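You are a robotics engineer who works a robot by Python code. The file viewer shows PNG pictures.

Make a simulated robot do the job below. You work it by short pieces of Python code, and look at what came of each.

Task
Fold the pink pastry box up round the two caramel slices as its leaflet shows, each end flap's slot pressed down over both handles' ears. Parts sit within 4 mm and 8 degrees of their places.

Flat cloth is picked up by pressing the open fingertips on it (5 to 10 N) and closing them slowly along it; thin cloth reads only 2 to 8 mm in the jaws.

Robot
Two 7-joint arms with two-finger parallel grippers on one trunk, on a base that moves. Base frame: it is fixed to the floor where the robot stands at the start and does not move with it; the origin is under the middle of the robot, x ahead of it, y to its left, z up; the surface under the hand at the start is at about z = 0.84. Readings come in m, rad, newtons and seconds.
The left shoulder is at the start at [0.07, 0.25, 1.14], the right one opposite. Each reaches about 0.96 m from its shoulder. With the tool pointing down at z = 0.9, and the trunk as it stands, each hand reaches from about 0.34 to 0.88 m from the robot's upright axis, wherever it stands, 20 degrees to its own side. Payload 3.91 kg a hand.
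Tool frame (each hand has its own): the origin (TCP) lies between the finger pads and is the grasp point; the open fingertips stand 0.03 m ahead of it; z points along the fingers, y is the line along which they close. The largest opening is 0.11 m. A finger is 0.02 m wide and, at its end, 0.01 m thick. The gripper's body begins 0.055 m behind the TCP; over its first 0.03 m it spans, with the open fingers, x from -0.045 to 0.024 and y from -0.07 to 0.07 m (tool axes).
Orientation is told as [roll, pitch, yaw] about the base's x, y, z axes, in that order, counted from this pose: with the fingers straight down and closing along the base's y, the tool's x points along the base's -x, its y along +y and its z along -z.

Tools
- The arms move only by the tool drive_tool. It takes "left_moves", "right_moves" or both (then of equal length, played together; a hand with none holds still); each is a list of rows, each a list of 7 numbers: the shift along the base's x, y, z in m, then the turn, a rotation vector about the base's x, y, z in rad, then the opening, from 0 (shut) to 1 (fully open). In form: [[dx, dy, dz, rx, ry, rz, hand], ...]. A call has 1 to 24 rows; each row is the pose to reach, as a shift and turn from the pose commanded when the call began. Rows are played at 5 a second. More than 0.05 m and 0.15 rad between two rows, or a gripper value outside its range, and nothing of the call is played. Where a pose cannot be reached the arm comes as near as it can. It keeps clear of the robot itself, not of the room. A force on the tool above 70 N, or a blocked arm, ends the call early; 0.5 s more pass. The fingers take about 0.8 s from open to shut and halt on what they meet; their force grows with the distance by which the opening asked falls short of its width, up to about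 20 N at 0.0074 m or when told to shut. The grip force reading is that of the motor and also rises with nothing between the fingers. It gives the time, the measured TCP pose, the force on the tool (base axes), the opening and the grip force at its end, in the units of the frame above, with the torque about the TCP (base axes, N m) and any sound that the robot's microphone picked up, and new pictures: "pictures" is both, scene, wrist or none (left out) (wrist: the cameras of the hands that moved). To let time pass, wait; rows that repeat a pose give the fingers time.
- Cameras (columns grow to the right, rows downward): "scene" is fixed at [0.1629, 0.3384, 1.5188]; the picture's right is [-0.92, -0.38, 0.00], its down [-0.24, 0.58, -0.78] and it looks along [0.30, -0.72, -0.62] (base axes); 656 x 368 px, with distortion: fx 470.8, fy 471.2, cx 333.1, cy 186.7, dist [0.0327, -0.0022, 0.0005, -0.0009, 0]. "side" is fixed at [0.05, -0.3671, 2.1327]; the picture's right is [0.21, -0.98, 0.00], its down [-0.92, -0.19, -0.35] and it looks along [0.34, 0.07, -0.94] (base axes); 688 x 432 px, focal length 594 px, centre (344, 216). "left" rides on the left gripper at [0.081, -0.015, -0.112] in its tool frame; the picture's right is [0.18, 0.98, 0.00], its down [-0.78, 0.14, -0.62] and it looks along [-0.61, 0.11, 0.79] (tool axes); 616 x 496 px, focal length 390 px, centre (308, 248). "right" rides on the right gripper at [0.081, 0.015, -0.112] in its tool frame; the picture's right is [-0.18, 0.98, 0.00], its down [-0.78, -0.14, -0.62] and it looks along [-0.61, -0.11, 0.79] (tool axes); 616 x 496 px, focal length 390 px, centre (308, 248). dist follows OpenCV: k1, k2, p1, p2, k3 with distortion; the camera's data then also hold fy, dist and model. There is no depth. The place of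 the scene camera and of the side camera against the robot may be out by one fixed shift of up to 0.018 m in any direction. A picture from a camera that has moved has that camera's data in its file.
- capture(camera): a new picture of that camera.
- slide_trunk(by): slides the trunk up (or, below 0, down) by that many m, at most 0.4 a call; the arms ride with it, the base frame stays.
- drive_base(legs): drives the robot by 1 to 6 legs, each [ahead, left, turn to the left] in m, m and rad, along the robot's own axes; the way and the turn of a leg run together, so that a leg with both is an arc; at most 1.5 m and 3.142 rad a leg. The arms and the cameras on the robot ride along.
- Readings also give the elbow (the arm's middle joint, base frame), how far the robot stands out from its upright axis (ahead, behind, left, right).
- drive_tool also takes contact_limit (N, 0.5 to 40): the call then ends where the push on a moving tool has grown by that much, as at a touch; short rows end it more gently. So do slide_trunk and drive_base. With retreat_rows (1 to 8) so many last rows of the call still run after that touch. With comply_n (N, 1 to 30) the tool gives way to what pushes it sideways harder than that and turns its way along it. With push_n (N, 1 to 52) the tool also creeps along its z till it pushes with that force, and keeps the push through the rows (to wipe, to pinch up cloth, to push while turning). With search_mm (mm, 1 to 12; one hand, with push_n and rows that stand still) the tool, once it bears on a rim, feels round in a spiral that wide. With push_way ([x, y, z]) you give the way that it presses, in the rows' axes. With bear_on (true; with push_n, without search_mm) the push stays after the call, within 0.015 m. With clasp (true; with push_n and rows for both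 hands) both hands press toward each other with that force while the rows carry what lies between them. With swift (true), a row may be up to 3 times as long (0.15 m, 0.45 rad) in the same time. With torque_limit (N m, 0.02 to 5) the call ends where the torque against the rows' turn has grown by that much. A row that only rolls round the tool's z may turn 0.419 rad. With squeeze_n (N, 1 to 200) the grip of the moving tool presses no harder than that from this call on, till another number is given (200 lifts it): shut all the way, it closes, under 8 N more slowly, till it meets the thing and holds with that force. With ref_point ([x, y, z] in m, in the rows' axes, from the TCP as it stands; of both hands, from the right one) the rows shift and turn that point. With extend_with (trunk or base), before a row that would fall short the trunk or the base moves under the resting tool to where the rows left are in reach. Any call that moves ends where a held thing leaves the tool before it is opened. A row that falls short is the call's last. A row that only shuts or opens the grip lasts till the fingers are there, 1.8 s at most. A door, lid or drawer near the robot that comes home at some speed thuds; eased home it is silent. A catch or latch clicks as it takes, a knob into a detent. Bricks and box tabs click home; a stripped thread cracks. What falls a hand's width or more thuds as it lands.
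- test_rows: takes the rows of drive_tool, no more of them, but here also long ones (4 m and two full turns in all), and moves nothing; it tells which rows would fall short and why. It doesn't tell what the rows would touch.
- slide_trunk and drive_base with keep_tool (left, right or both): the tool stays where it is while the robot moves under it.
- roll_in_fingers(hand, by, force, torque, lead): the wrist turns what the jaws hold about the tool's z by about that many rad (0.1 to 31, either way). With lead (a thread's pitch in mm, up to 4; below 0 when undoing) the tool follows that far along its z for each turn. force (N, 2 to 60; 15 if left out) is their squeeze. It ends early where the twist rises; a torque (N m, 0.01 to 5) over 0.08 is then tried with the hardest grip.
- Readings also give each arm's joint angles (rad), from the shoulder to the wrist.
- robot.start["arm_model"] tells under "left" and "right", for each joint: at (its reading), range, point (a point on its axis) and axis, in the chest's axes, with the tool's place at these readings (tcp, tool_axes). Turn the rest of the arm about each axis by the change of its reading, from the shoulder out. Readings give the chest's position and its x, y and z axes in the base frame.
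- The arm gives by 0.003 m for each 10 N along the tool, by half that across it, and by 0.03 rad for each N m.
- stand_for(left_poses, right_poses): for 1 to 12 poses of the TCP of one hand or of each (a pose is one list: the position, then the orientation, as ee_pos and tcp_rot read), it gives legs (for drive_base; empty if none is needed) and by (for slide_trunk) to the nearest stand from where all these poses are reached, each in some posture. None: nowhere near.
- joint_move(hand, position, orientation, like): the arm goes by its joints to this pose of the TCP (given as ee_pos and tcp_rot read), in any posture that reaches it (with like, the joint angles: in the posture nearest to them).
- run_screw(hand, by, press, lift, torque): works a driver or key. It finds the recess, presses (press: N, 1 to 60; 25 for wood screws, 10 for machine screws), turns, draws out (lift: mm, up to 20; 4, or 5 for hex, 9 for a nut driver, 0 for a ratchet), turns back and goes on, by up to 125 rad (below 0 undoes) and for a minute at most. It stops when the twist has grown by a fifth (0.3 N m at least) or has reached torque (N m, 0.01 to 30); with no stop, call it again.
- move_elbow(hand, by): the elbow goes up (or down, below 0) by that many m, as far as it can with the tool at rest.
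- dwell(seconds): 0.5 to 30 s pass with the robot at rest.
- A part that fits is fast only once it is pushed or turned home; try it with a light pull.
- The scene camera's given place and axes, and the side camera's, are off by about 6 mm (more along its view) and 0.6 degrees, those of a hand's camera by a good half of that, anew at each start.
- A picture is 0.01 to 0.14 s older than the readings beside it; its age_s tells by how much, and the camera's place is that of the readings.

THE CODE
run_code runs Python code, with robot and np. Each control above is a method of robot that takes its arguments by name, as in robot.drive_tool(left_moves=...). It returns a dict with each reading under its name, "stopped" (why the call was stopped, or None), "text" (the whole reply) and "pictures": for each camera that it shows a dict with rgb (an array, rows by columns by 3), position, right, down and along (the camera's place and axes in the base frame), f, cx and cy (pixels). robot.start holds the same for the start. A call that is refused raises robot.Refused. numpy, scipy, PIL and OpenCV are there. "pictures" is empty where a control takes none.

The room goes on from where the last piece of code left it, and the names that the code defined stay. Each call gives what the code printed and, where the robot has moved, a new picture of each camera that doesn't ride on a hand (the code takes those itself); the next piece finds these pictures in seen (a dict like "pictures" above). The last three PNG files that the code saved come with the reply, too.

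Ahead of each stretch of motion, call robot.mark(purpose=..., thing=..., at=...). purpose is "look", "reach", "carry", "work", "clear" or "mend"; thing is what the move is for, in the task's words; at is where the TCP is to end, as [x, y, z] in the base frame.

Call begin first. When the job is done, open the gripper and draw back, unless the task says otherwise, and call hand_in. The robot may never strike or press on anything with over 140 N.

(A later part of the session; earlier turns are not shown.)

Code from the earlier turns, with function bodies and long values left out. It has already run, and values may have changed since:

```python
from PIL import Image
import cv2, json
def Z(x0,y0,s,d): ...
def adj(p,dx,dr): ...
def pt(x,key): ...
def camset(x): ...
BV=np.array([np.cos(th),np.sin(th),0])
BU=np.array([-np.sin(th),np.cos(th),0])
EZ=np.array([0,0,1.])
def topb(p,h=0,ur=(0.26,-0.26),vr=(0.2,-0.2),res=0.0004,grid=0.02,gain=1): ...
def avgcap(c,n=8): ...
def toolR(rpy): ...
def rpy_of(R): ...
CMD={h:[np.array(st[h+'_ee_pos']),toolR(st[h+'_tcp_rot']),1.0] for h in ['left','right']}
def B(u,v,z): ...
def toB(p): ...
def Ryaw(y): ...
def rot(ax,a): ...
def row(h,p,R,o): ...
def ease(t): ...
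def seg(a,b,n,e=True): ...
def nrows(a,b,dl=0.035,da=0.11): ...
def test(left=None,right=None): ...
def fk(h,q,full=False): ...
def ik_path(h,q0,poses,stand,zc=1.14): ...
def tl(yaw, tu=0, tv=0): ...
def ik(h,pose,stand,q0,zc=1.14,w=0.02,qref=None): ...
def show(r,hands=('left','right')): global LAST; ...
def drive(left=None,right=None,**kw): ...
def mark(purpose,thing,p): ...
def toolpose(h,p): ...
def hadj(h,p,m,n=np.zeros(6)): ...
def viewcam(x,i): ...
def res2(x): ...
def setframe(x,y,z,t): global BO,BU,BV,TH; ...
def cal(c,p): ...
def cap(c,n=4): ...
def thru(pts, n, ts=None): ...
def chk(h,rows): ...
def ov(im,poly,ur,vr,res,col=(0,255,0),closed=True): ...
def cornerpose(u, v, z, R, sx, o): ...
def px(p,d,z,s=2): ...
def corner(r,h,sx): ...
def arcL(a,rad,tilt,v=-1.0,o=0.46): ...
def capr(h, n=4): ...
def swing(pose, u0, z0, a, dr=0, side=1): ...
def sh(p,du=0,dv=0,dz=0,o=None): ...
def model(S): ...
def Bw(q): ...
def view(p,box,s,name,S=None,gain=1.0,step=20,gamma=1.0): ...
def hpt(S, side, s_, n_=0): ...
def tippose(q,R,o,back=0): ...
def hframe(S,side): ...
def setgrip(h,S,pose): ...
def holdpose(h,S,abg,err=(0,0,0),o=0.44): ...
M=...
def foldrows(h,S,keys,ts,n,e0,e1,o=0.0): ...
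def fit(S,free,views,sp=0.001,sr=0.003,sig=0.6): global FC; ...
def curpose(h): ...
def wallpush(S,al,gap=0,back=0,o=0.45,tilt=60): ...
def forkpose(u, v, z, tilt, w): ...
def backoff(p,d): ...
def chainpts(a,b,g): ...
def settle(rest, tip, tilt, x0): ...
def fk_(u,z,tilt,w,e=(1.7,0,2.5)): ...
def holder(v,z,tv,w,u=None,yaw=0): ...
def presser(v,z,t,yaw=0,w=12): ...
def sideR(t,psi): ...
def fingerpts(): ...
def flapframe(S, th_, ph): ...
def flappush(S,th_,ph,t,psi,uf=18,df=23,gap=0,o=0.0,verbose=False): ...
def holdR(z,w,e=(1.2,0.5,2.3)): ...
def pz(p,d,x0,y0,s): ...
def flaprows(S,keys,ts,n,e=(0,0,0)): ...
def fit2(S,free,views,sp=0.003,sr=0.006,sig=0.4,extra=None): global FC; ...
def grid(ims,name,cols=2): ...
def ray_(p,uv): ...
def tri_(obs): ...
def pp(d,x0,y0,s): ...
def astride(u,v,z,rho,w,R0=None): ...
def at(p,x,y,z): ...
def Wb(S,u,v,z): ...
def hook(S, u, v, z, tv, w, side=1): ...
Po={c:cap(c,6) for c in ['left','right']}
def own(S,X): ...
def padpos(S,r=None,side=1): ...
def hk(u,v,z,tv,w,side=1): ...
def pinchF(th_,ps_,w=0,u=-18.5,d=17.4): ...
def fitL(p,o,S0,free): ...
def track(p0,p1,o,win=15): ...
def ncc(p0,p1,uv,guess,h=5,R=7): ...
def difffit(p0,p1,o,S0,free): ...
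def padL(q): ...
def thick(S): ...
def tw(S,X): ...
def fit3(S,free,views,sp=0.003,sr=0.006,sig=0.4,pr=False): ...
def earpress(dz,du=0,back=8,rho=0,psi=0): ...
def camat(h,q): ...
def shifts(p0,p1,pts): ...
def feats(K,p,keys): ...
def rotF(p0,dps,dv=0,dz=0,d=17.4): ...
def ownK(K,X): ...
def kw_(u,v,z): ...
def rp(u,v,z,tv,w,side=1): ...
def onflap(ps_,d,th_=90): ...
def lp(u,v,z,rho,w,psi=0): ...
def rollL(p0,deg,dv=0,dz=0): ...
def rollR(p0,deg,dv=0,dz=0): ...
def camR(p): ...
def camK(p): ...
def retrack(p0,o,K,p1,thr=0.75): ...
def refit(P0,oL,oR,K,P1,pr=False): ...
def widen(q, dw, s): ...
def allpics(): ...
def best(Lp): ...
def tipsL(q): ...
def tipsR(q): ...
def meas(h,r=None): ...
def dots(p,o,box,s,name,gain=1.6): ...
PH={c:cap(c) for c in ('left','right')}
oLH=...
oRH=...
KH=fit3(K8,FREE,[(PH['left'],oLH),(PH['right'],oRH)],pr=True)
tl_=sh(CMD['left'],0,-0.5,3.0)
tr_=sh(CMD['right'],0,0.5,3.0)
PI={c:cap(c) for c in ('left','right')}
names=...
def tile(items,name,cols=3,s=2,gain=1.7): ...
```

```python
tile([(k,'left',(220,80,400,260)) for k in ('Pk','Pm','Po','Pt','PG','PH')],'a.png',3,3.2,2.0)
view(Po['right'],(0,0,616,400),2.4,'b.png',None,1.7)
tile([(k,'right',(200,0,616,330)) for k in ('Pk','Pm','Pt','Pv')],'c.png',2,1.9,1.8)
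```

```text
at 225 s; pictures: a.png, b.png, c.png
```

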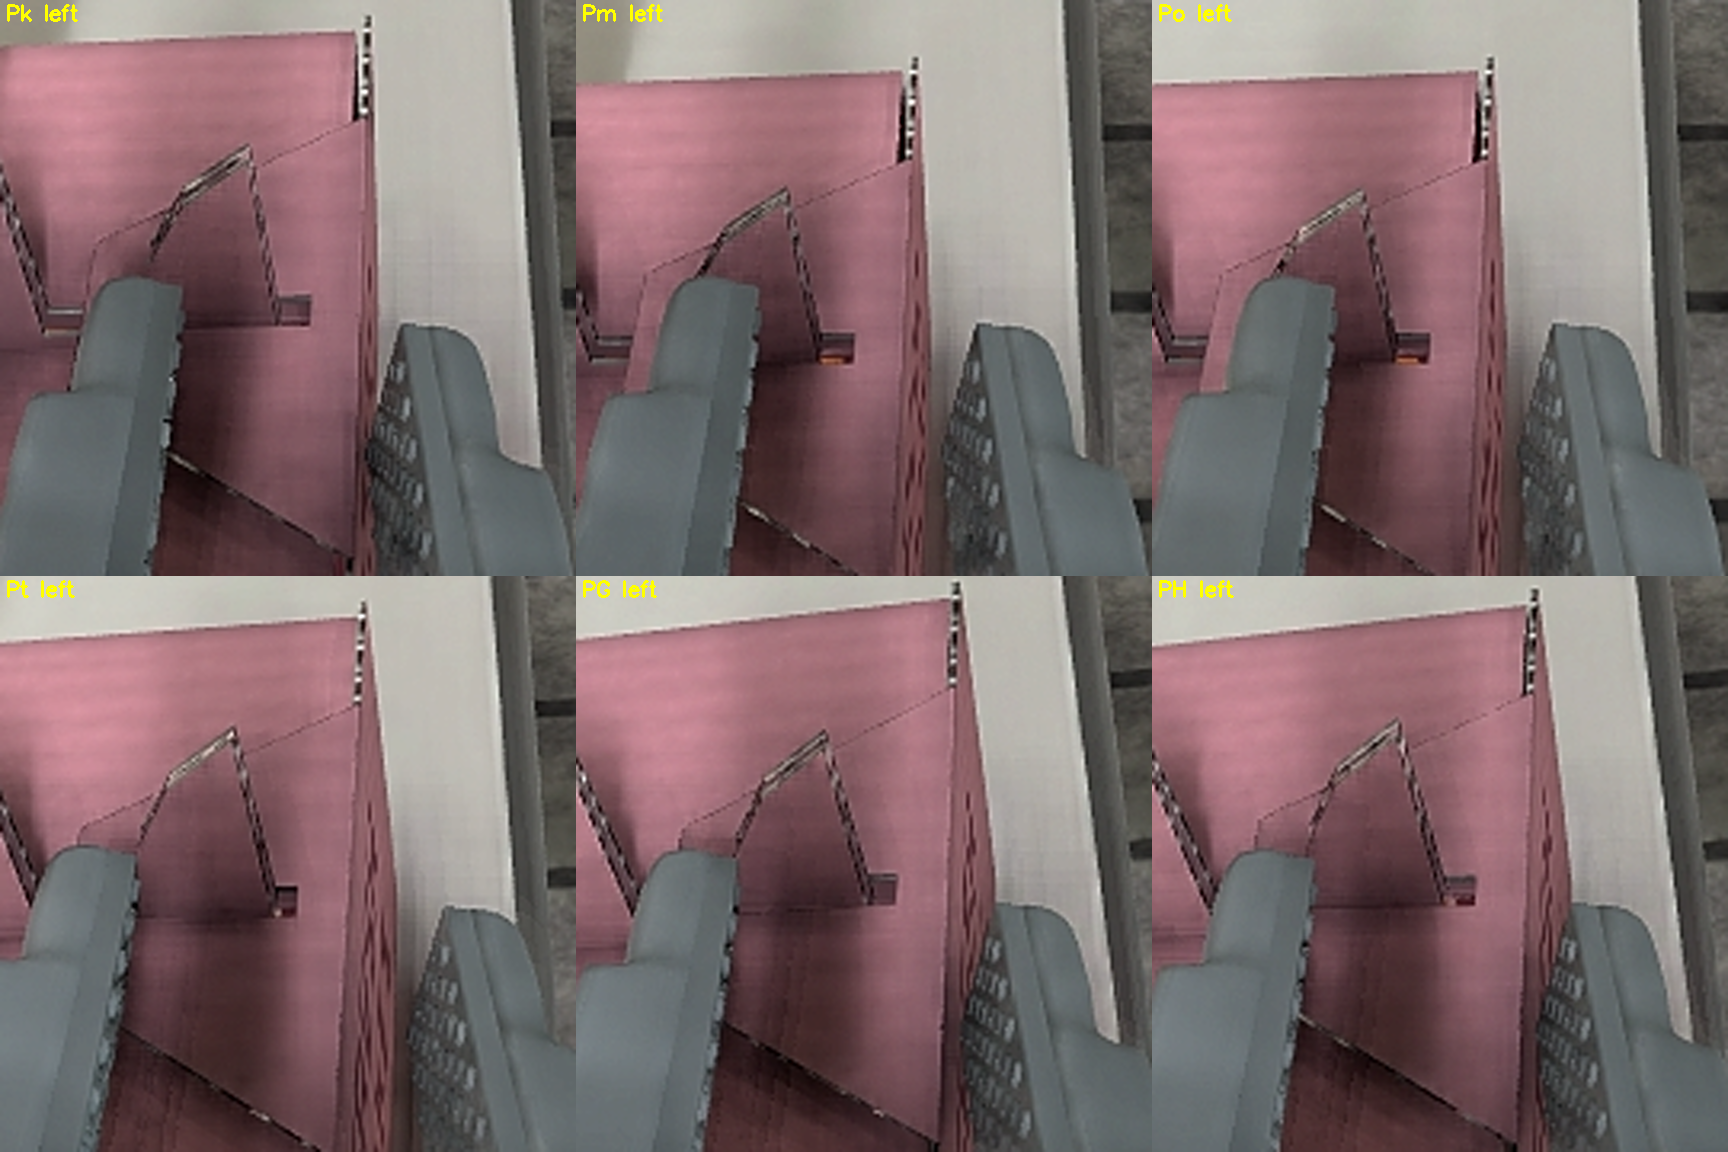

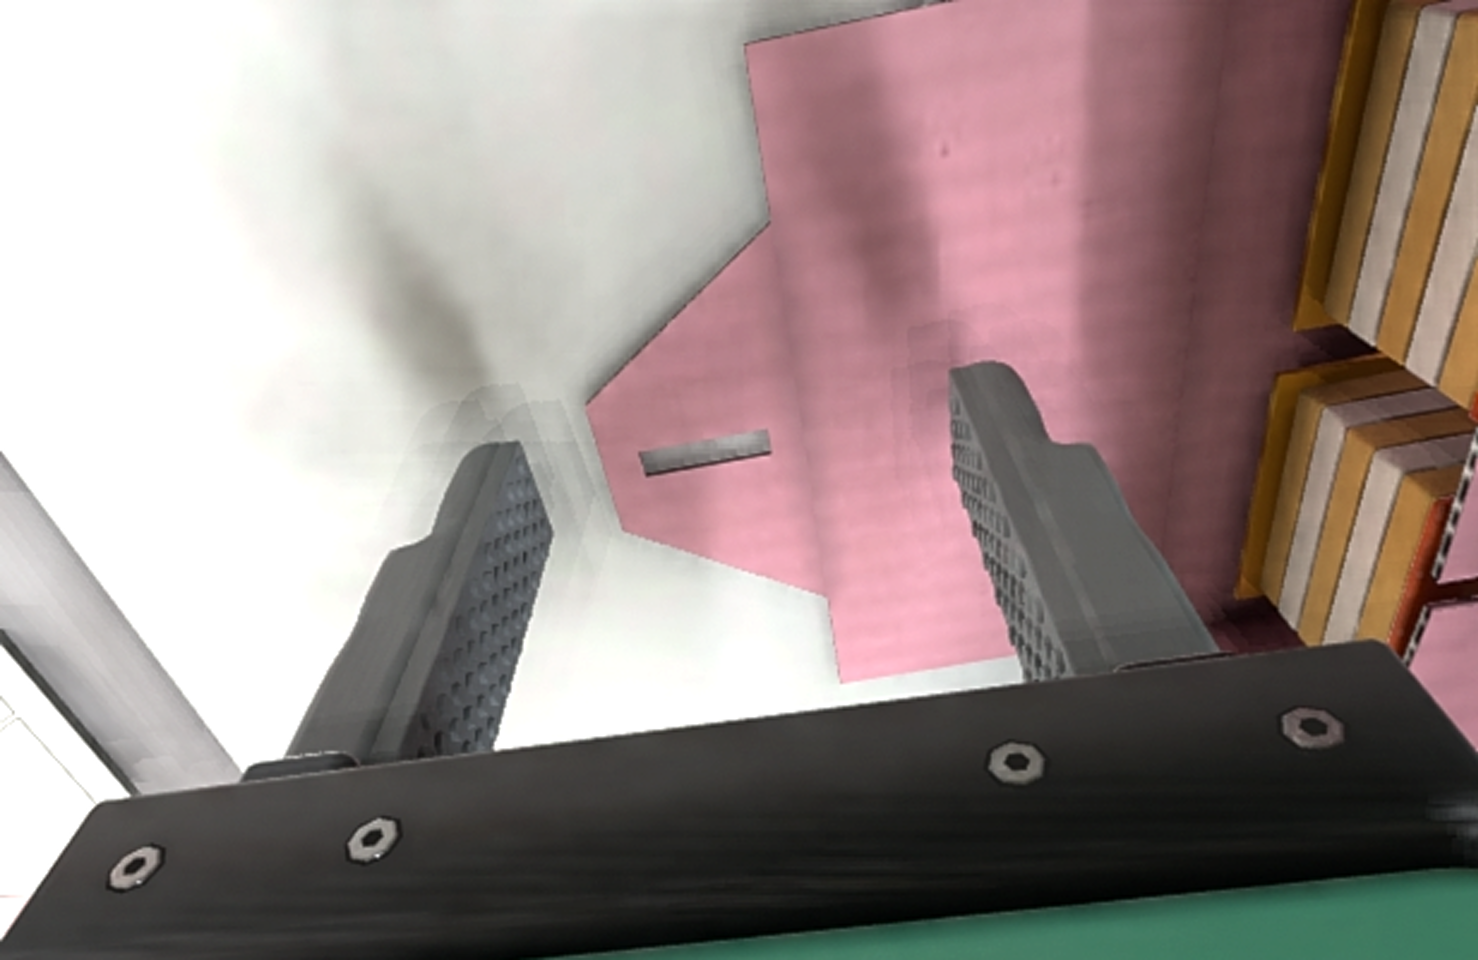

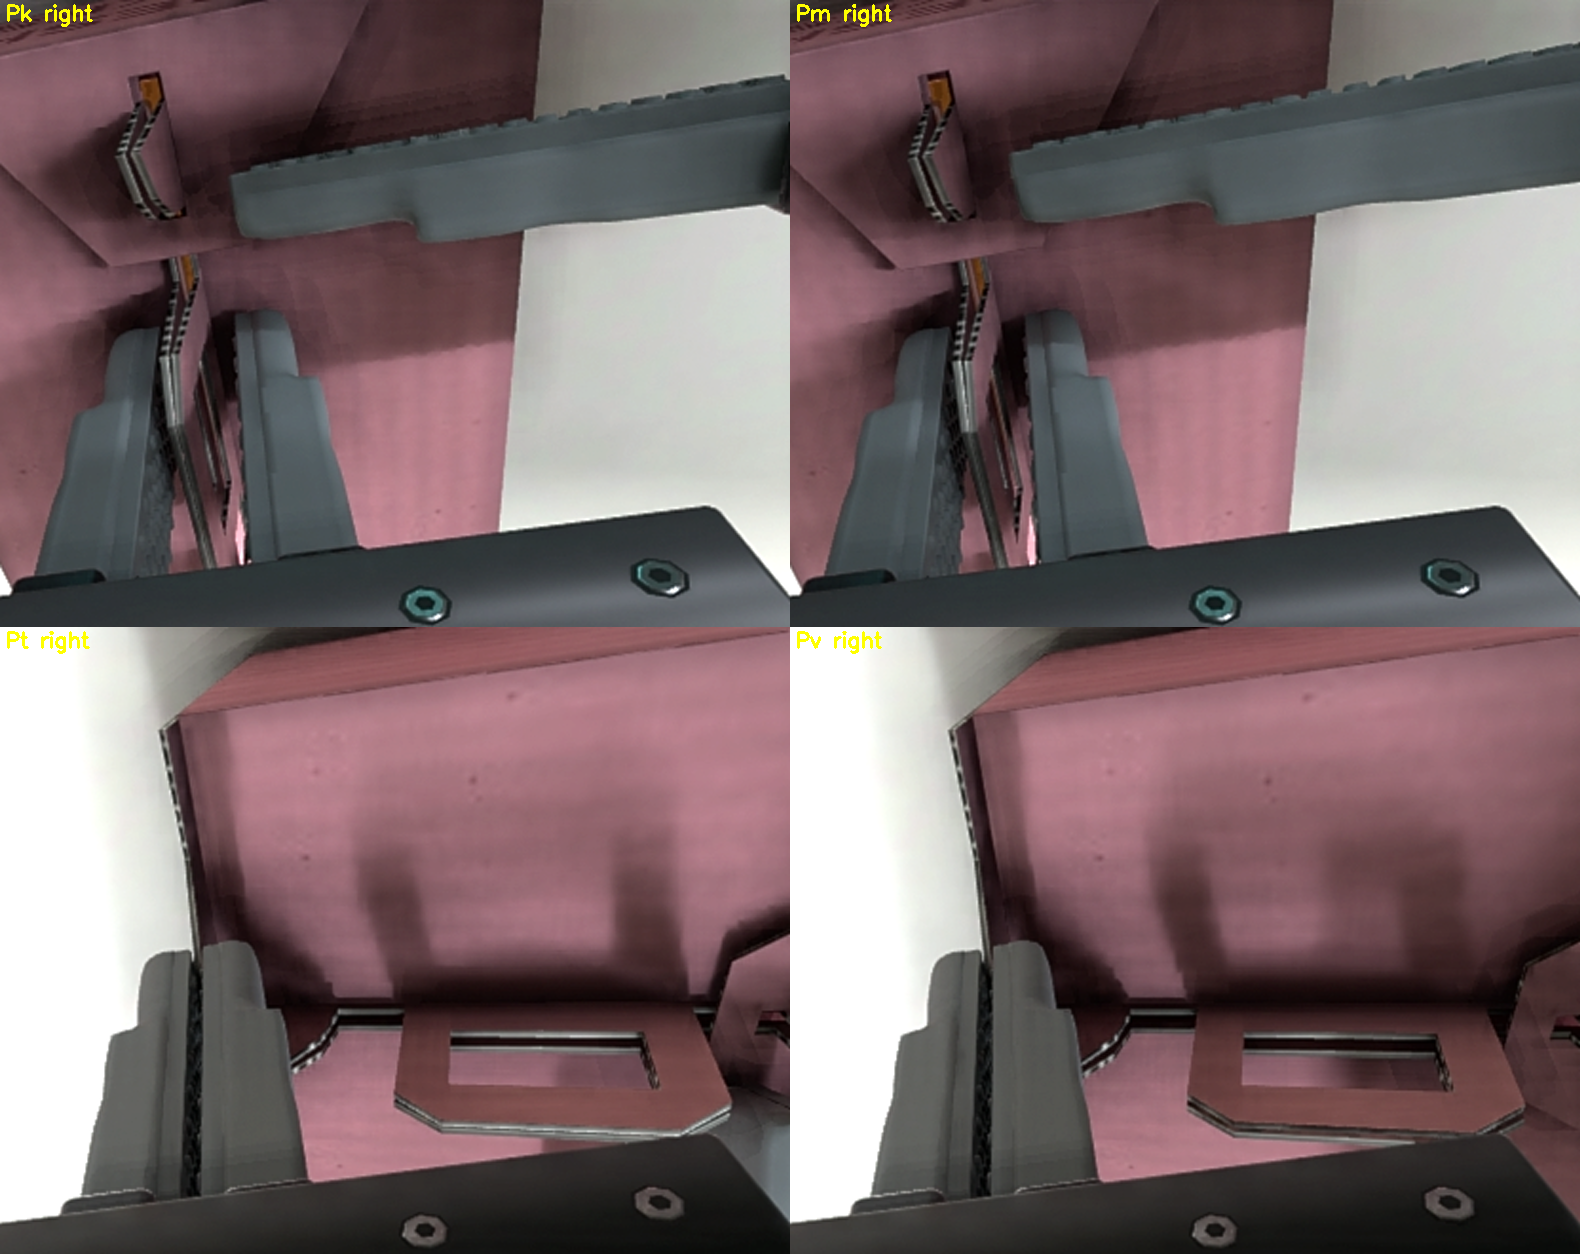

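```python
tile([(k,'right',(200,0,520,260)) for k in ('Pg','Ph','Pi','Pj','Pk','Pm')],'a.png',3,1.8,2.0)
tile([(k,'left',(220,80,400,260)) for k in ('Pg','Ph','Pi','Pj','Pk','Pm')],'b.png',3,3.2,2.0)
for k in ('Pg','Ph','Pi','Pj','Pk','Pm','Pp','Pq','Pr','Pt','Pu','Pv','Pw','Px'):
    d=globals()[k];print(k,toB(d['left']['position']).round(1),(np.array(d['left']['right'])@np.c_[BU,BV,EZ]).round(3),toB(d['right']['position']).round(1))
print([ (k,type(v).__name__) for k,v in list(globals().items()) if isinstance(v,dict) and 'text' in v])
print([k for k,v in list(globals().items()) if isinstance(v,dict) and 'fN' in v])
```

```text
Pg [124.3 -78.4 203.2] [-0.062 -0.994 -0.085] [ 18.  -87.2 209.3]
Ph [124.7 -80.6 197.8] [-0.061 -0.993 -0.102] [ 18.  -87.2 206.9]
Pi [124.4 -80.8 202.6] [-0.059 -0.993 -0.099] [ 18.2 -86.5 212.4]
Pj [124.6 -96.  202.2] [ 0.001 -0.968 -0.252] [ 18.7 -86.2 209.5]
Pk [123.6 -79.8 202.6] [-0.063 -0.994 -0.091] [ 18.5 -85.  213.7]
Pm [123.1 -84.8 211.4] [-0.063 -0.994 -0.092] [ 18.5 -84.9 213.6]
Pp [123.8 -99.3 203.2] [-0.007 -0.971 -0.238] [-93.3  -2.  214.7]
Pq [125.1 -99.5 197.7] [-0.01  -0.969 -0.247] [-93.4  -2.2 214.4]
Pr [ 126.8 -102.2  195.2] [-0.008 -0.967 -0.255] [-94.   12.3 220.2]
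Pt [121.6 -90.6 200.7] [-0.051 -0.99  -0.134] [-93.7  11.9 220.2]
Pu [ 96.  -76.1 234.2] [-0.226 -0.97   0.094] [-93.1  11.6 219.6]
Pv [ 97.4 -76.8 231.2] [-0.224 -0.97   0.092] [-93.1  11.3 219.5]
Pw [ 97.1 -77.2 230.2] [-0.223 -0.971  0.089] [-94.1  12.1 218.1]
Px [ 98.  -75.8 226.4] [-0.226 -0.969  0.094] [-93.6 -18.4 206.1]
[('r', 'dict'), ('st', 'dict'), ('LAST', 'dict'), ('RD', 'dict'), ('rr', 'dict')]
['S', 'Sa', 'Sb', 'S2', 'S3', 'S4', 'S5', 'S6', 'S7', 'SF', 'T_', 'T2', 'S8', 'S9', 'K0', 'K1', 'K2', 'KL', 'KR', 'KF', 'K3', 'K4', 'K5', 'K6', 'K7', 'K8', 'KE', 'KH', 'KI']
at 225 s; pictures: a.png, b.png
```

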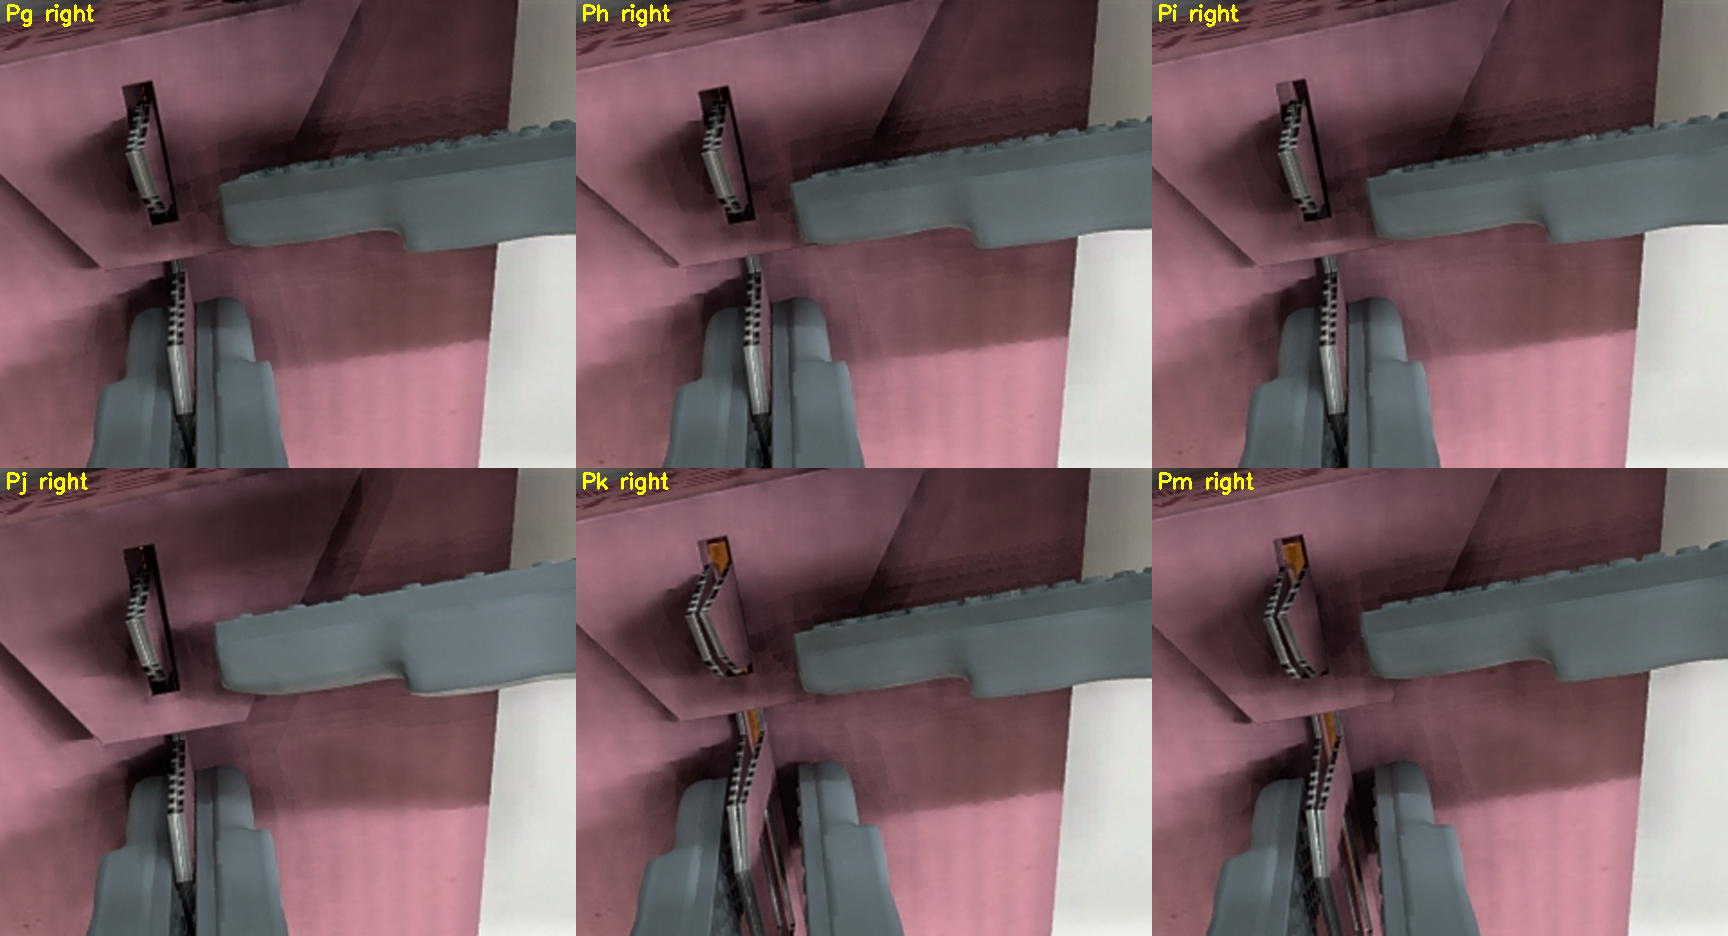

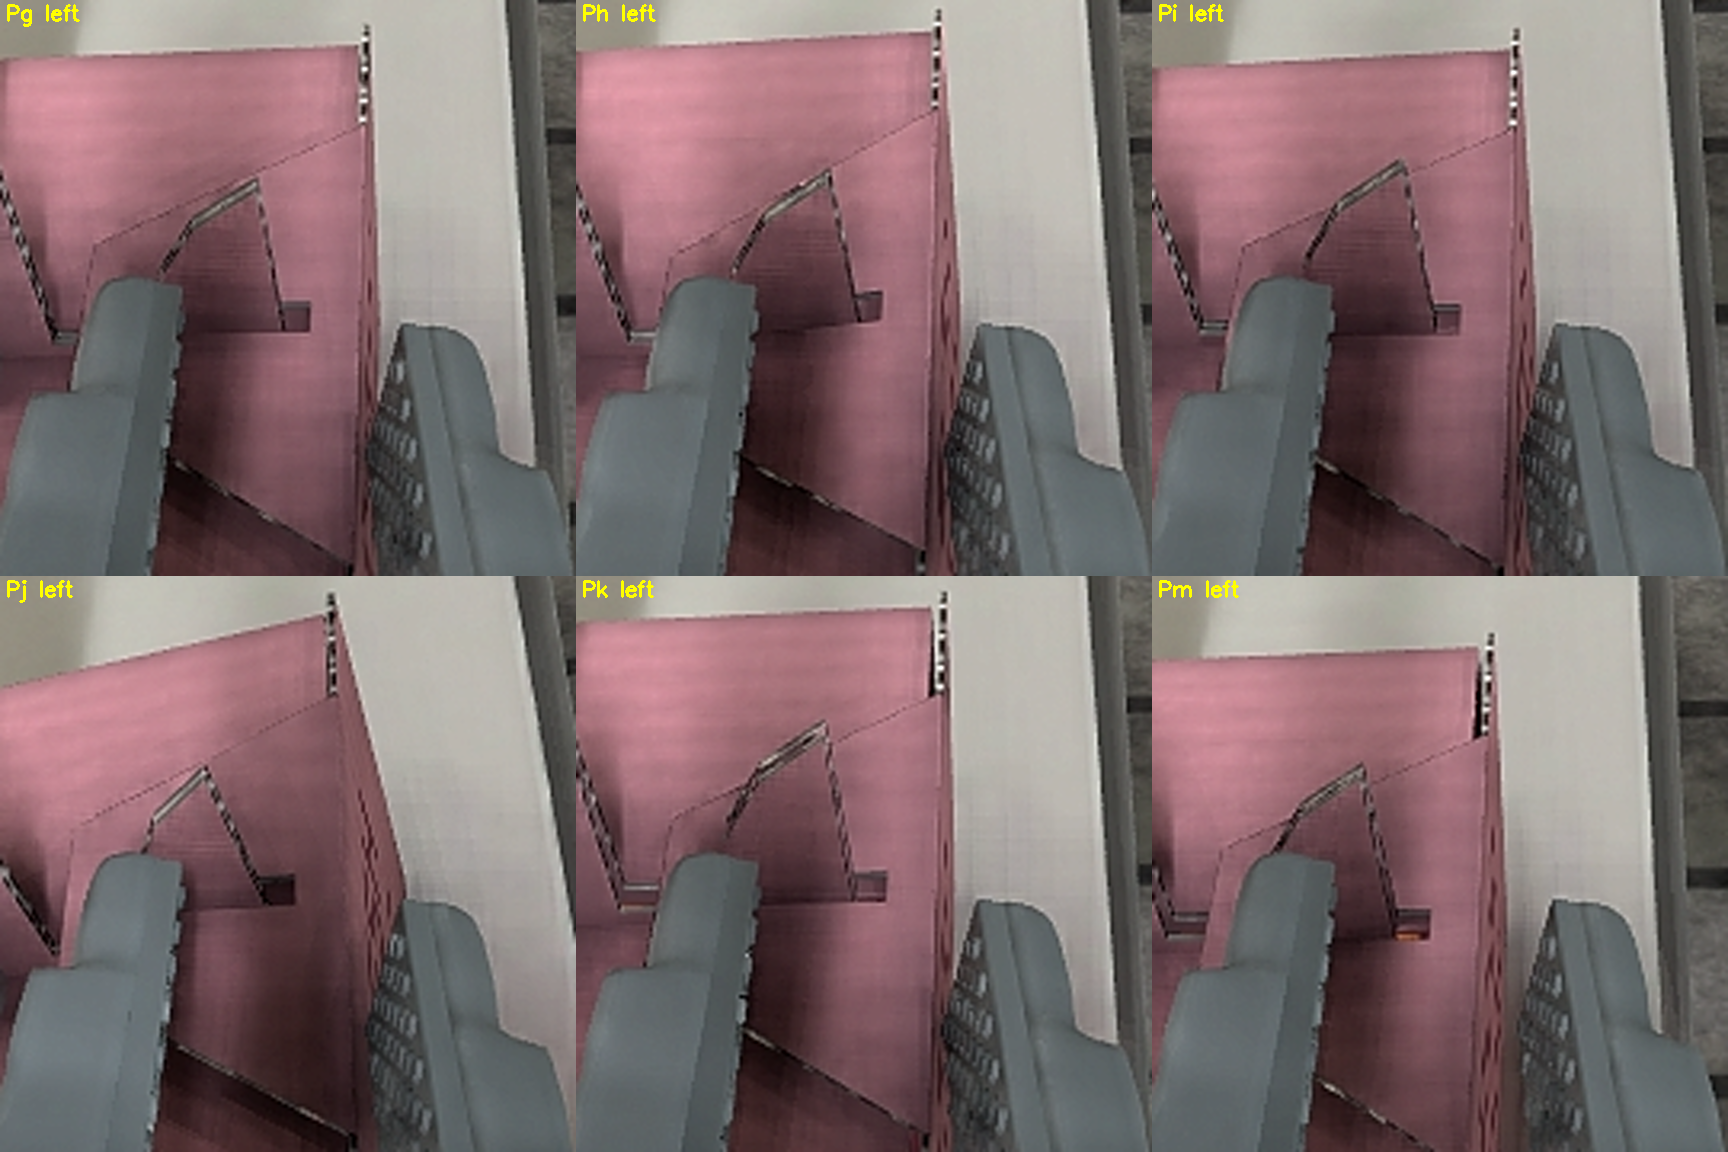

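```python
import linecache,re
srcs={k:''.join(v[2]) for k,v in linecache.cache.items() if re.fullmatch(r'code\d+',k) and len(v)>2}
ks=sorted(srcs,key=lambda k:int(k[4:]));print(len(ks),ks[0],ks[-1])
idx={n:[k for k in ks if re.search(r'\b'+n+r'=',srcs[k])] for n in ('Pf','Pg','Ph','Pi','Pj','Pk','Pm','Pn','Po','Pp','Pr','Pt','Pu','Pv','Pw','Px','PA')}
print(idx)
a=int(idx['Pg'][0][4:]);b=int(idx['Pn'][0][4:])
for k in ks:
    if a<=int(k[4:])<=b and ('drive(' in srcs[k] or 'robot.d' in srcs[k]): print('#####',k);print(srcs[k])
```

```text
147 code0 code146
{'Pf': ['code71'], 'Pg': ['code72', 'code77'], 'Ph': ['code78'], 'Pi': ['code79'], 'Pj': ['code80'], 'Pk': ['code81'], 'Pm': ['code82'], 'Pn': ['code83'], 'Po': ['code88'], 'Pp': ['code90', 'code91', 'code93', 'code94', 'code95', 'code97', 'code99', 'code100'], 'Pr': ['code104', 'code105'], 'Pt': ['code108'], 'Pu': ['code112'], 'Pv': ['code113'], 'Pw': ['code115'], 'Px': ['code116'], 'PA': ['code123']}
##### code72
p0=CMD['left']
rows=[sh(p0,0,-a,d) for a,d in ((0.3,1.5),(0.8,3.5),(1.3,5.5),(1.5,6.5),(1.5,6.5),(1.5,6.5),(1.5,6.5))]
mark('clear','end flap',rows[-1][0])
r=drive(left=rows)
show(r,['right'])
Pg={c:cap(c,6) for c in ['left','right']}
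view(Pg['left'],(150,50,450,280),4,'l.png',None,1.8)
view(Pg['right'],(50,0,450,200),3,'r.png',None,1.8)

##### code77
mark('work','end flap',rows[-1][0])
r=drive(left=rows+[rows[-1]]*2)
show(r,['right'])
Pg={c:cap(c,6) for c in ['left','right']}
view(Pg['left'],(150,50,450,280),4,'l.png',None,1.8)
view(Pg['right'],(50,0,450,200),3,'r.png',None,1.8)

##### code78
p0=CMD['left']
dzs=[0.5,1,1.5,2,2.5,3,3.7,4.5,5.5,6.5,7.5,8.5,9.5,9.5,9.5,9.5,9.5,9.5]
rows=[sh(p0,0,0,-d) for d in dzs]
mark('work','end flap',rows[-1][0])
r=drive(left=rows)
show(r,['right'])
Ph={c:cap(c,6) for c in ['left','right']}
view(Ph['left'],(150,50,450,280),4,'l.png',None,1.8)
view(Ph['right'],(50,0,450,200),3,'r.png',None,1.8)

##### code79
pl,pr=CMD['left'],CMD['right']
PR0=[pr[0].copy(),pr[1].copy(),pr[2]]
ks=[0.12,0.25,0.38,0.5,0.63,0.76,0.88,1,1,1,1]
L=[sh(pl,0,0,4.5*k) for k in ks];Rr=[sh(pr,0,0,5.0*k) for k in ks]
mark('work','end flap',L[-1][0])
r=drive(left=L,right=Rr)
Pi={c:cap(c,6) for c in ['left','right']}
view(Pi['left'],(150,50,450,280),4,'l.png',None,1.8)
view(Pi['right'],(50,0,450,200),3,'r.png',None,1.8)

##### code80
pl,pr=CMD['left'],CMD['right']
e1=astride(22.5,-47.3,77.3,26,26)
print(toB(e1[0]+e1[1]@np.array([-0.01,0.013,0.03])))
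L=seg(pl,e1,8);Rr=seg(pr,PR0,6)
mark('work','end flap',L[-1][0])
r=drive(left=L+[L[-1]]*3,right=Rr)
Pj={c:cap(c,6) for c in ['left','right']}
view(Pj['left'],(150,50,450,280),4,'l.png',None,1.8)
view(Pj['right'],(50,0,450,200),3,'r.png',None,1.8)

##### code81
pl,pr=CMD['left'],CMD['right']
e1=astride(22.5,-45.8,71.3,16,26)
L=seg(pl,e1,6)
Rr=[pr]*6+[sh(pr,0,0,0,o=w/110) for w in (7,12,14)]+[sh(pr,0,0,d,o=14/110) for d in (1.5,3.5,5.5,6,6,6)]
mark('work','end flap',L[-1][0])
r=drive(left=L,right=Rr)
Pk={c:cap(c,6) for c in ['left','right']}
view(Pk['left'],(50,50,450,280),3,'l.png',None,1.8)
view(Pk['right'],(150,0,450,300),4,'r.png',None,1.8)

##### code82
pl=CMD['left']
L=[sh(pl,0,-a,d) for a,d in ((0.3,1),(1,2.5),(2.2,4.5),(3.5,6.5),(4.5,8),(5,8.5),(5,8.5),(5,8.5),(5,8.5),(5,8.5))]
mark('clear','end flap',L[-1][0])
r=drive(left=L);show(r,['right'])
Pm={c:cap(c,6) for c in ['left','right']}
view(Pm['left'],(50,50,450,280),3,'l.png',None,1.8)
view(Pm['right'],(150,0,450,300),4,'r.png',None,1.8)

##### code83
r=robot.dwell(seconds=5);show(r)
Pn={c:cap(c,8) for c in ['left','right']}
view(Pn['left'],(50,50,450,280),3,'l.png',None,1.8)
view(Pn['right'],(50,0,450,300),3,'r.png',None,1.8)
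d=np.abs(Pn['right']['rgb'].astype(float)-Pm['right']['rgb'].astype(float))
Image.fromarray(np.clip(d*6,0,255).astype(np.uint8)[0:300,50:450]).resize((1200,900)).save('a.png')
at 225 s; pictures: none, as the robot has not moved
```

```python
tl_=sh(CMD['left'],0,-1.8,-5.2);tr_=sh(CMD['right'],0,4.0,3.5)
mark('mend','near end flap',tl_[0])
Rr=seg(CMD['right'],tr_,4)
L=[sh(CMD['left'],0,-0.8,-0.2),sh(CMD['left'],0,-1.6,-0.8)]+seg(sh(CMD['left'],0,-1.6,-0.8),tl_,5)+[tl_]*4
r=drive(left=L,right=Rr)
print(np.array(r['left_mean force'])@M,np.array(r['right_mean force'])@M)
print(tipsL(meas('left')),tipsR(meas('right')))
PJ={c:cap(c,6) for c in ('left','right')}
view(PJ['left'],(0,40,450,310),3,'l.png',None,1.6)
view(PJ['right'],(150,0,616,330),3,'r.png',None,1.8)
KJ,oLJ,oRJ=refit(PH,oLH,oRH,KH,PJ,False)
```

```text
t 227.1 stopped: None
left B [ 47.5 -70.2  88.1] z [-0.938  0.073 -0.338] y [ 0.05  -0.939 -0.341] F [-0.38  0.45  1.5 ] T [-0.032 -0.063 -0.02 ] w 0.0307 g 0.1 q [ 1.88  0.73 -2.35  2.06 -2.35 -0.34  0.23]
right B [-15.7  73.8  96.3] z [ 0.024 -0.558 -0.83 ] y [ 0.03  -0.829  0.558] F [-0.47  0.16 -0.6 ] T [-0.025  0.019  0.01 ] w 0.0319 g 0.0 q [ 1.69  0.06 -1.96  0.88  2.33 -1.78 -0.78]
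  > left_mean force: [0.04, -0.29, 1.85]
  > right_mean force: [0.07, 0.09, 0.33]
  > left joints allow a turn about the tool's z of: [3.665, -2.967]
  > right joints allow a turn about the tool's z of: [4.014, -2.269]
   left err [-0.6 -1.6  1.3] [-0.001  0.     0.004]
   right err [-0.4 -1.  -0.1] [-0.007  0.003 -0.003]
[-0.2617  0.1313  1.85  ] [0.1078 0.0373 0.33  ]
[array([ 22. , -50.2,  74.4]), array([ 23.6, -79.1,  63.9])] [array([-14.5,  43.9,  80.3]), array([-15.4,  70.3,  62.5])]
17 23 15 16
rms 1.07 {'du': '2.7+-2.2', 'dv': '-4.2+-2.1', 'dz': '-1.1+-2.2', 'yaw': '-2.9+-0.2', 'uL': '1.6+-0.4', 'uR': '2.5+-0.3', 'zL': '71.0+-0.4', 'zR': '72.3+-0.3', 'gL': '96.9+-0.6', 'gR': '88.8+-0.4', 'eN': '89.0+-0.2', 'fN': '175.9+-0.4', 'eF': '88.4+-0.2', 'fF': '166.3+-2.5'} [-0.  -0.5 -0.1  0.9 -0.1 -0.3  0.   0.5  0.1 -1.7  1.   0.2]
at 227 s; pictures: scene, side, l.png, r.png
```

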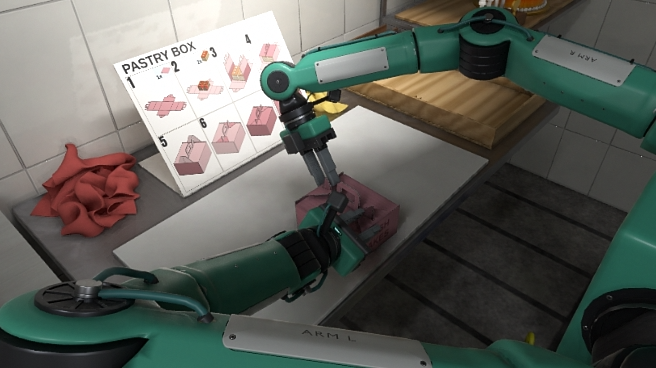

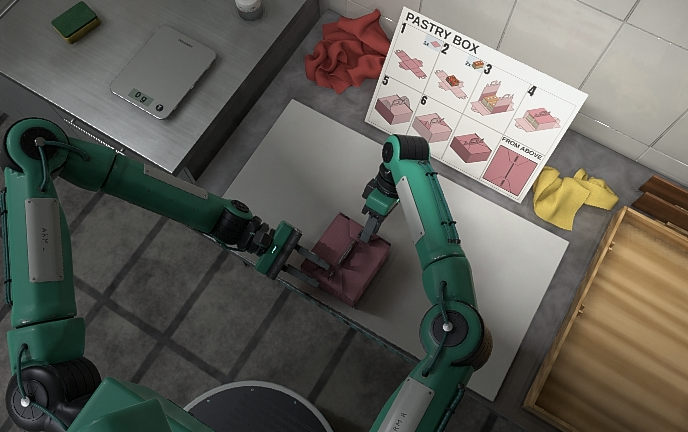

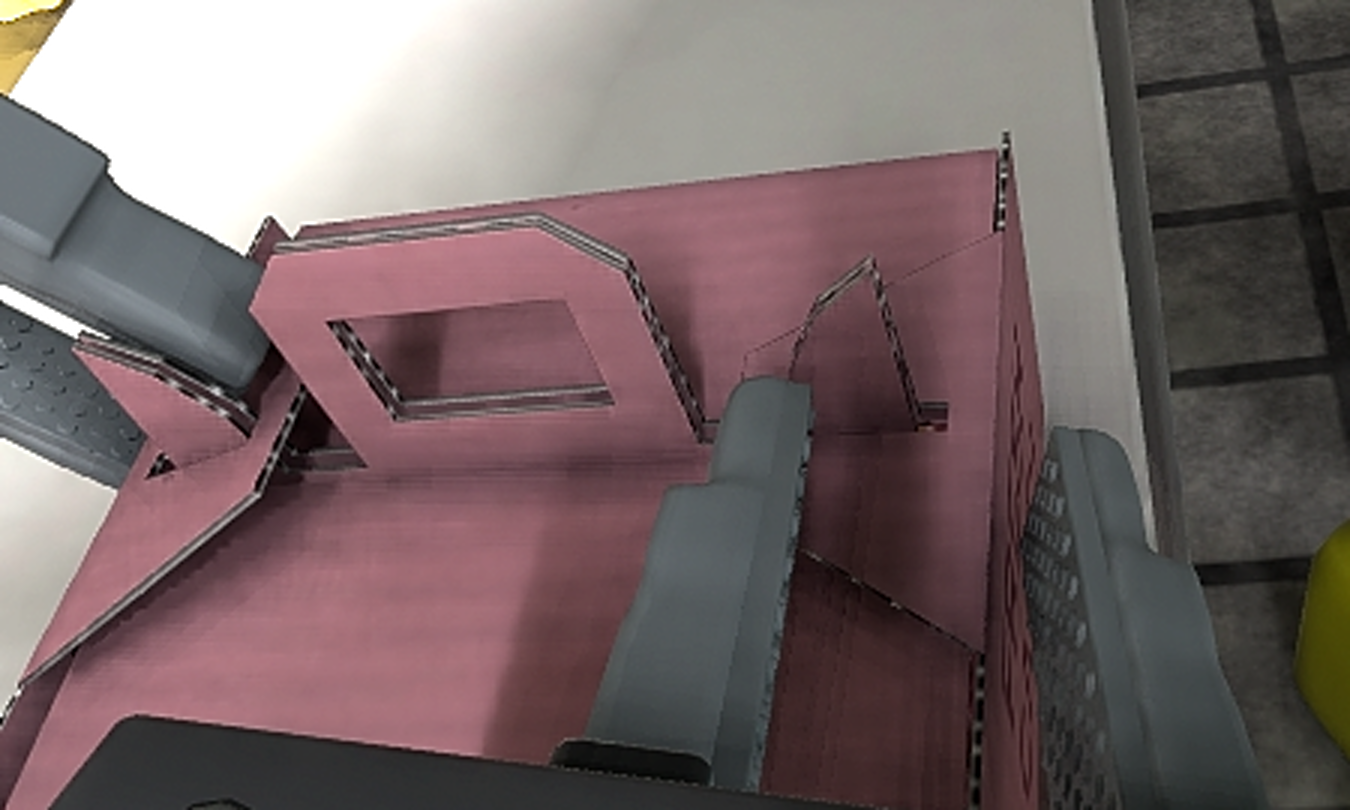

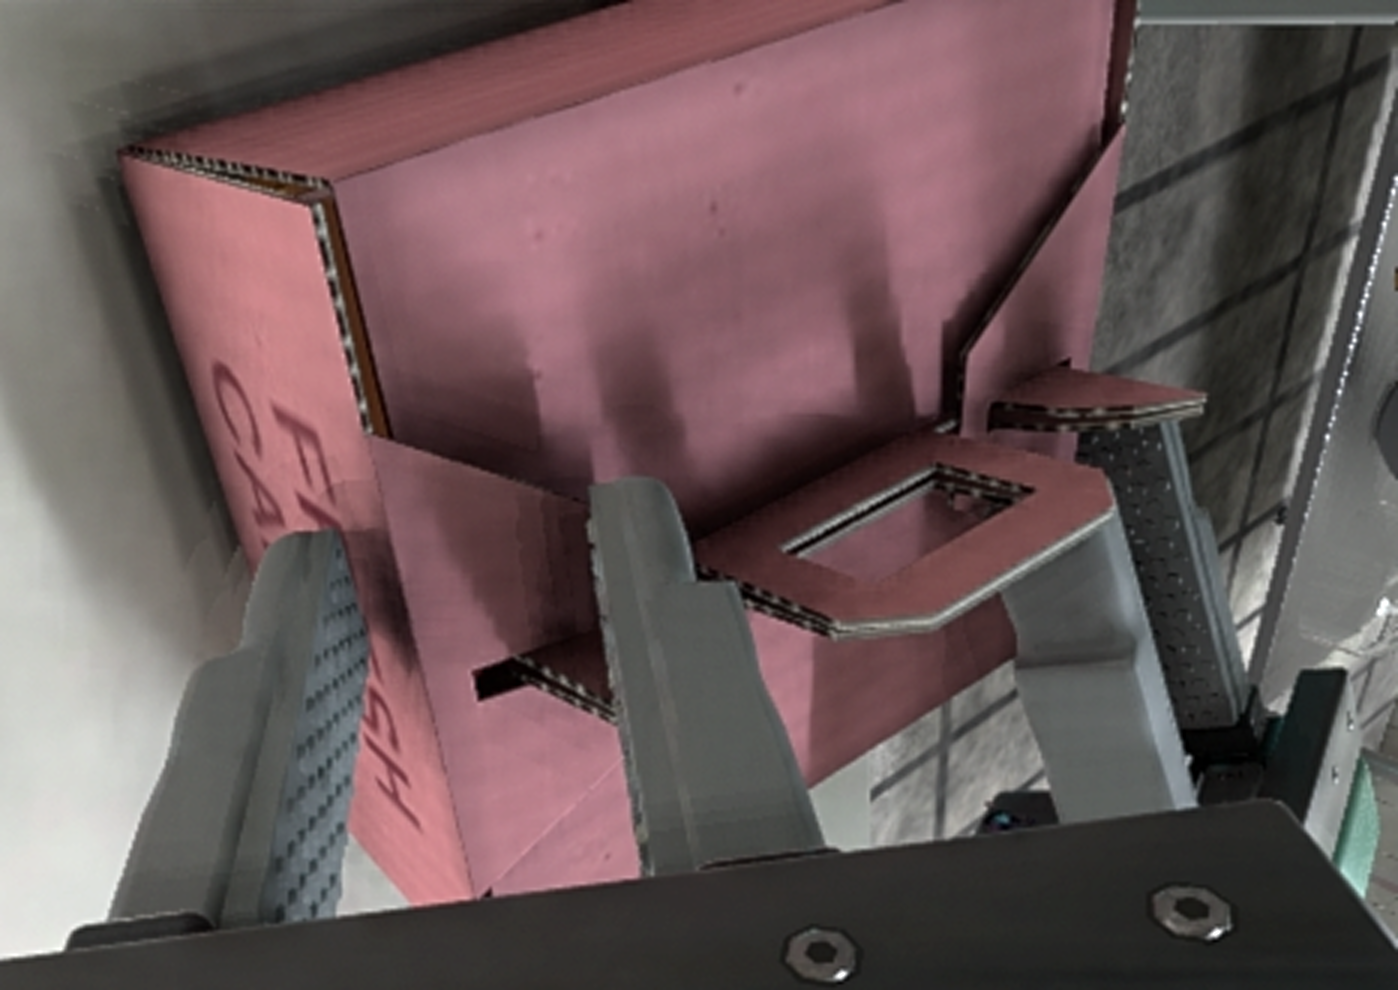

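```python
tl_=sh(CMD['left'],0,-1.5,5.5)
mark('work','near end flap, check that it holds',tl_[0])
r=drive(left=seg(CMD['left'],tl_,5)+[tl_]*4)
print(np.array(r['left_mean force'])@M,np.array(r['right_mean force'])@M)
print(tipsL(meas('left')),tipsR(meas('right')))
PK={c:cap(c,6) for c in ('left','right')}
view(PK['left'],(0,40,450,310),3,'l.png',None,1.6)
view(PK['right'],(150,0,616,330),3,'r.png',None,1.8)
KK,oLK,oRK=refit(PH,oLH,oRH,KH,PK,False)
```

```text
t 229.0 stopped: None
left B [ 48.5 -71.7  92.7] z [-0.938  0.072 -0.338] y [ 0.049 -0.94  -0.338] F [ 0.76 -0.57  0.2 ] T [-0.025 -0.012 -0.03 ] w 0.0306 g 0.0 q [ 1.89  0.73 -2.36  2.06 -2.34 -0.34  0.24]
  > left_mean force: [-0.15, -0.08, 0.47]
  > right_mean force: [0.24, 0.05, 0.05]
  > left joints allow a turn about the tool's z of: [3.665, -2.967]
   left err [ 0.4 -1.5  0.4] [0.001 0.    0.004]
[-0.1241 -0.1162  0.47  ] [0.1246 0.2111 0.05  ]
[array([ 23. , -51.8,  78.9]), array([ 24.5, -80.6,  68.6])] [array([-14.5,  44. ,  80.3]), array([-15.5,  70.4,  62.5])]
15 23 13 16
rms 1.16 {'du': '2.9+-2.3', 'dv': '-4.7+-2.2', 'dz': '-0.9+-2.2', 'yaw': '-3.0+-0.3', 'uL': '2.9+-0.4', 'uR': '3.0+-0.3', 'zL': '72.5+-0.4', 'zR': '72.4+-0.4', 'gL': '96.8+-0.7', 'gR': '89.9+-0.5', 'eN': '88.8+-0.3', 'fN': '166.5+-2.1', 'eF': '88.4+-0.2', 'fF': '178.0+-1.2'} [-0.1 -0.5  0.3  0.9  0.1 -0.6  0.1  0.5 -0.3 -1.3  1.8  0.4]
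at 229 s; pictures: scene, side, l.png, r.png
```

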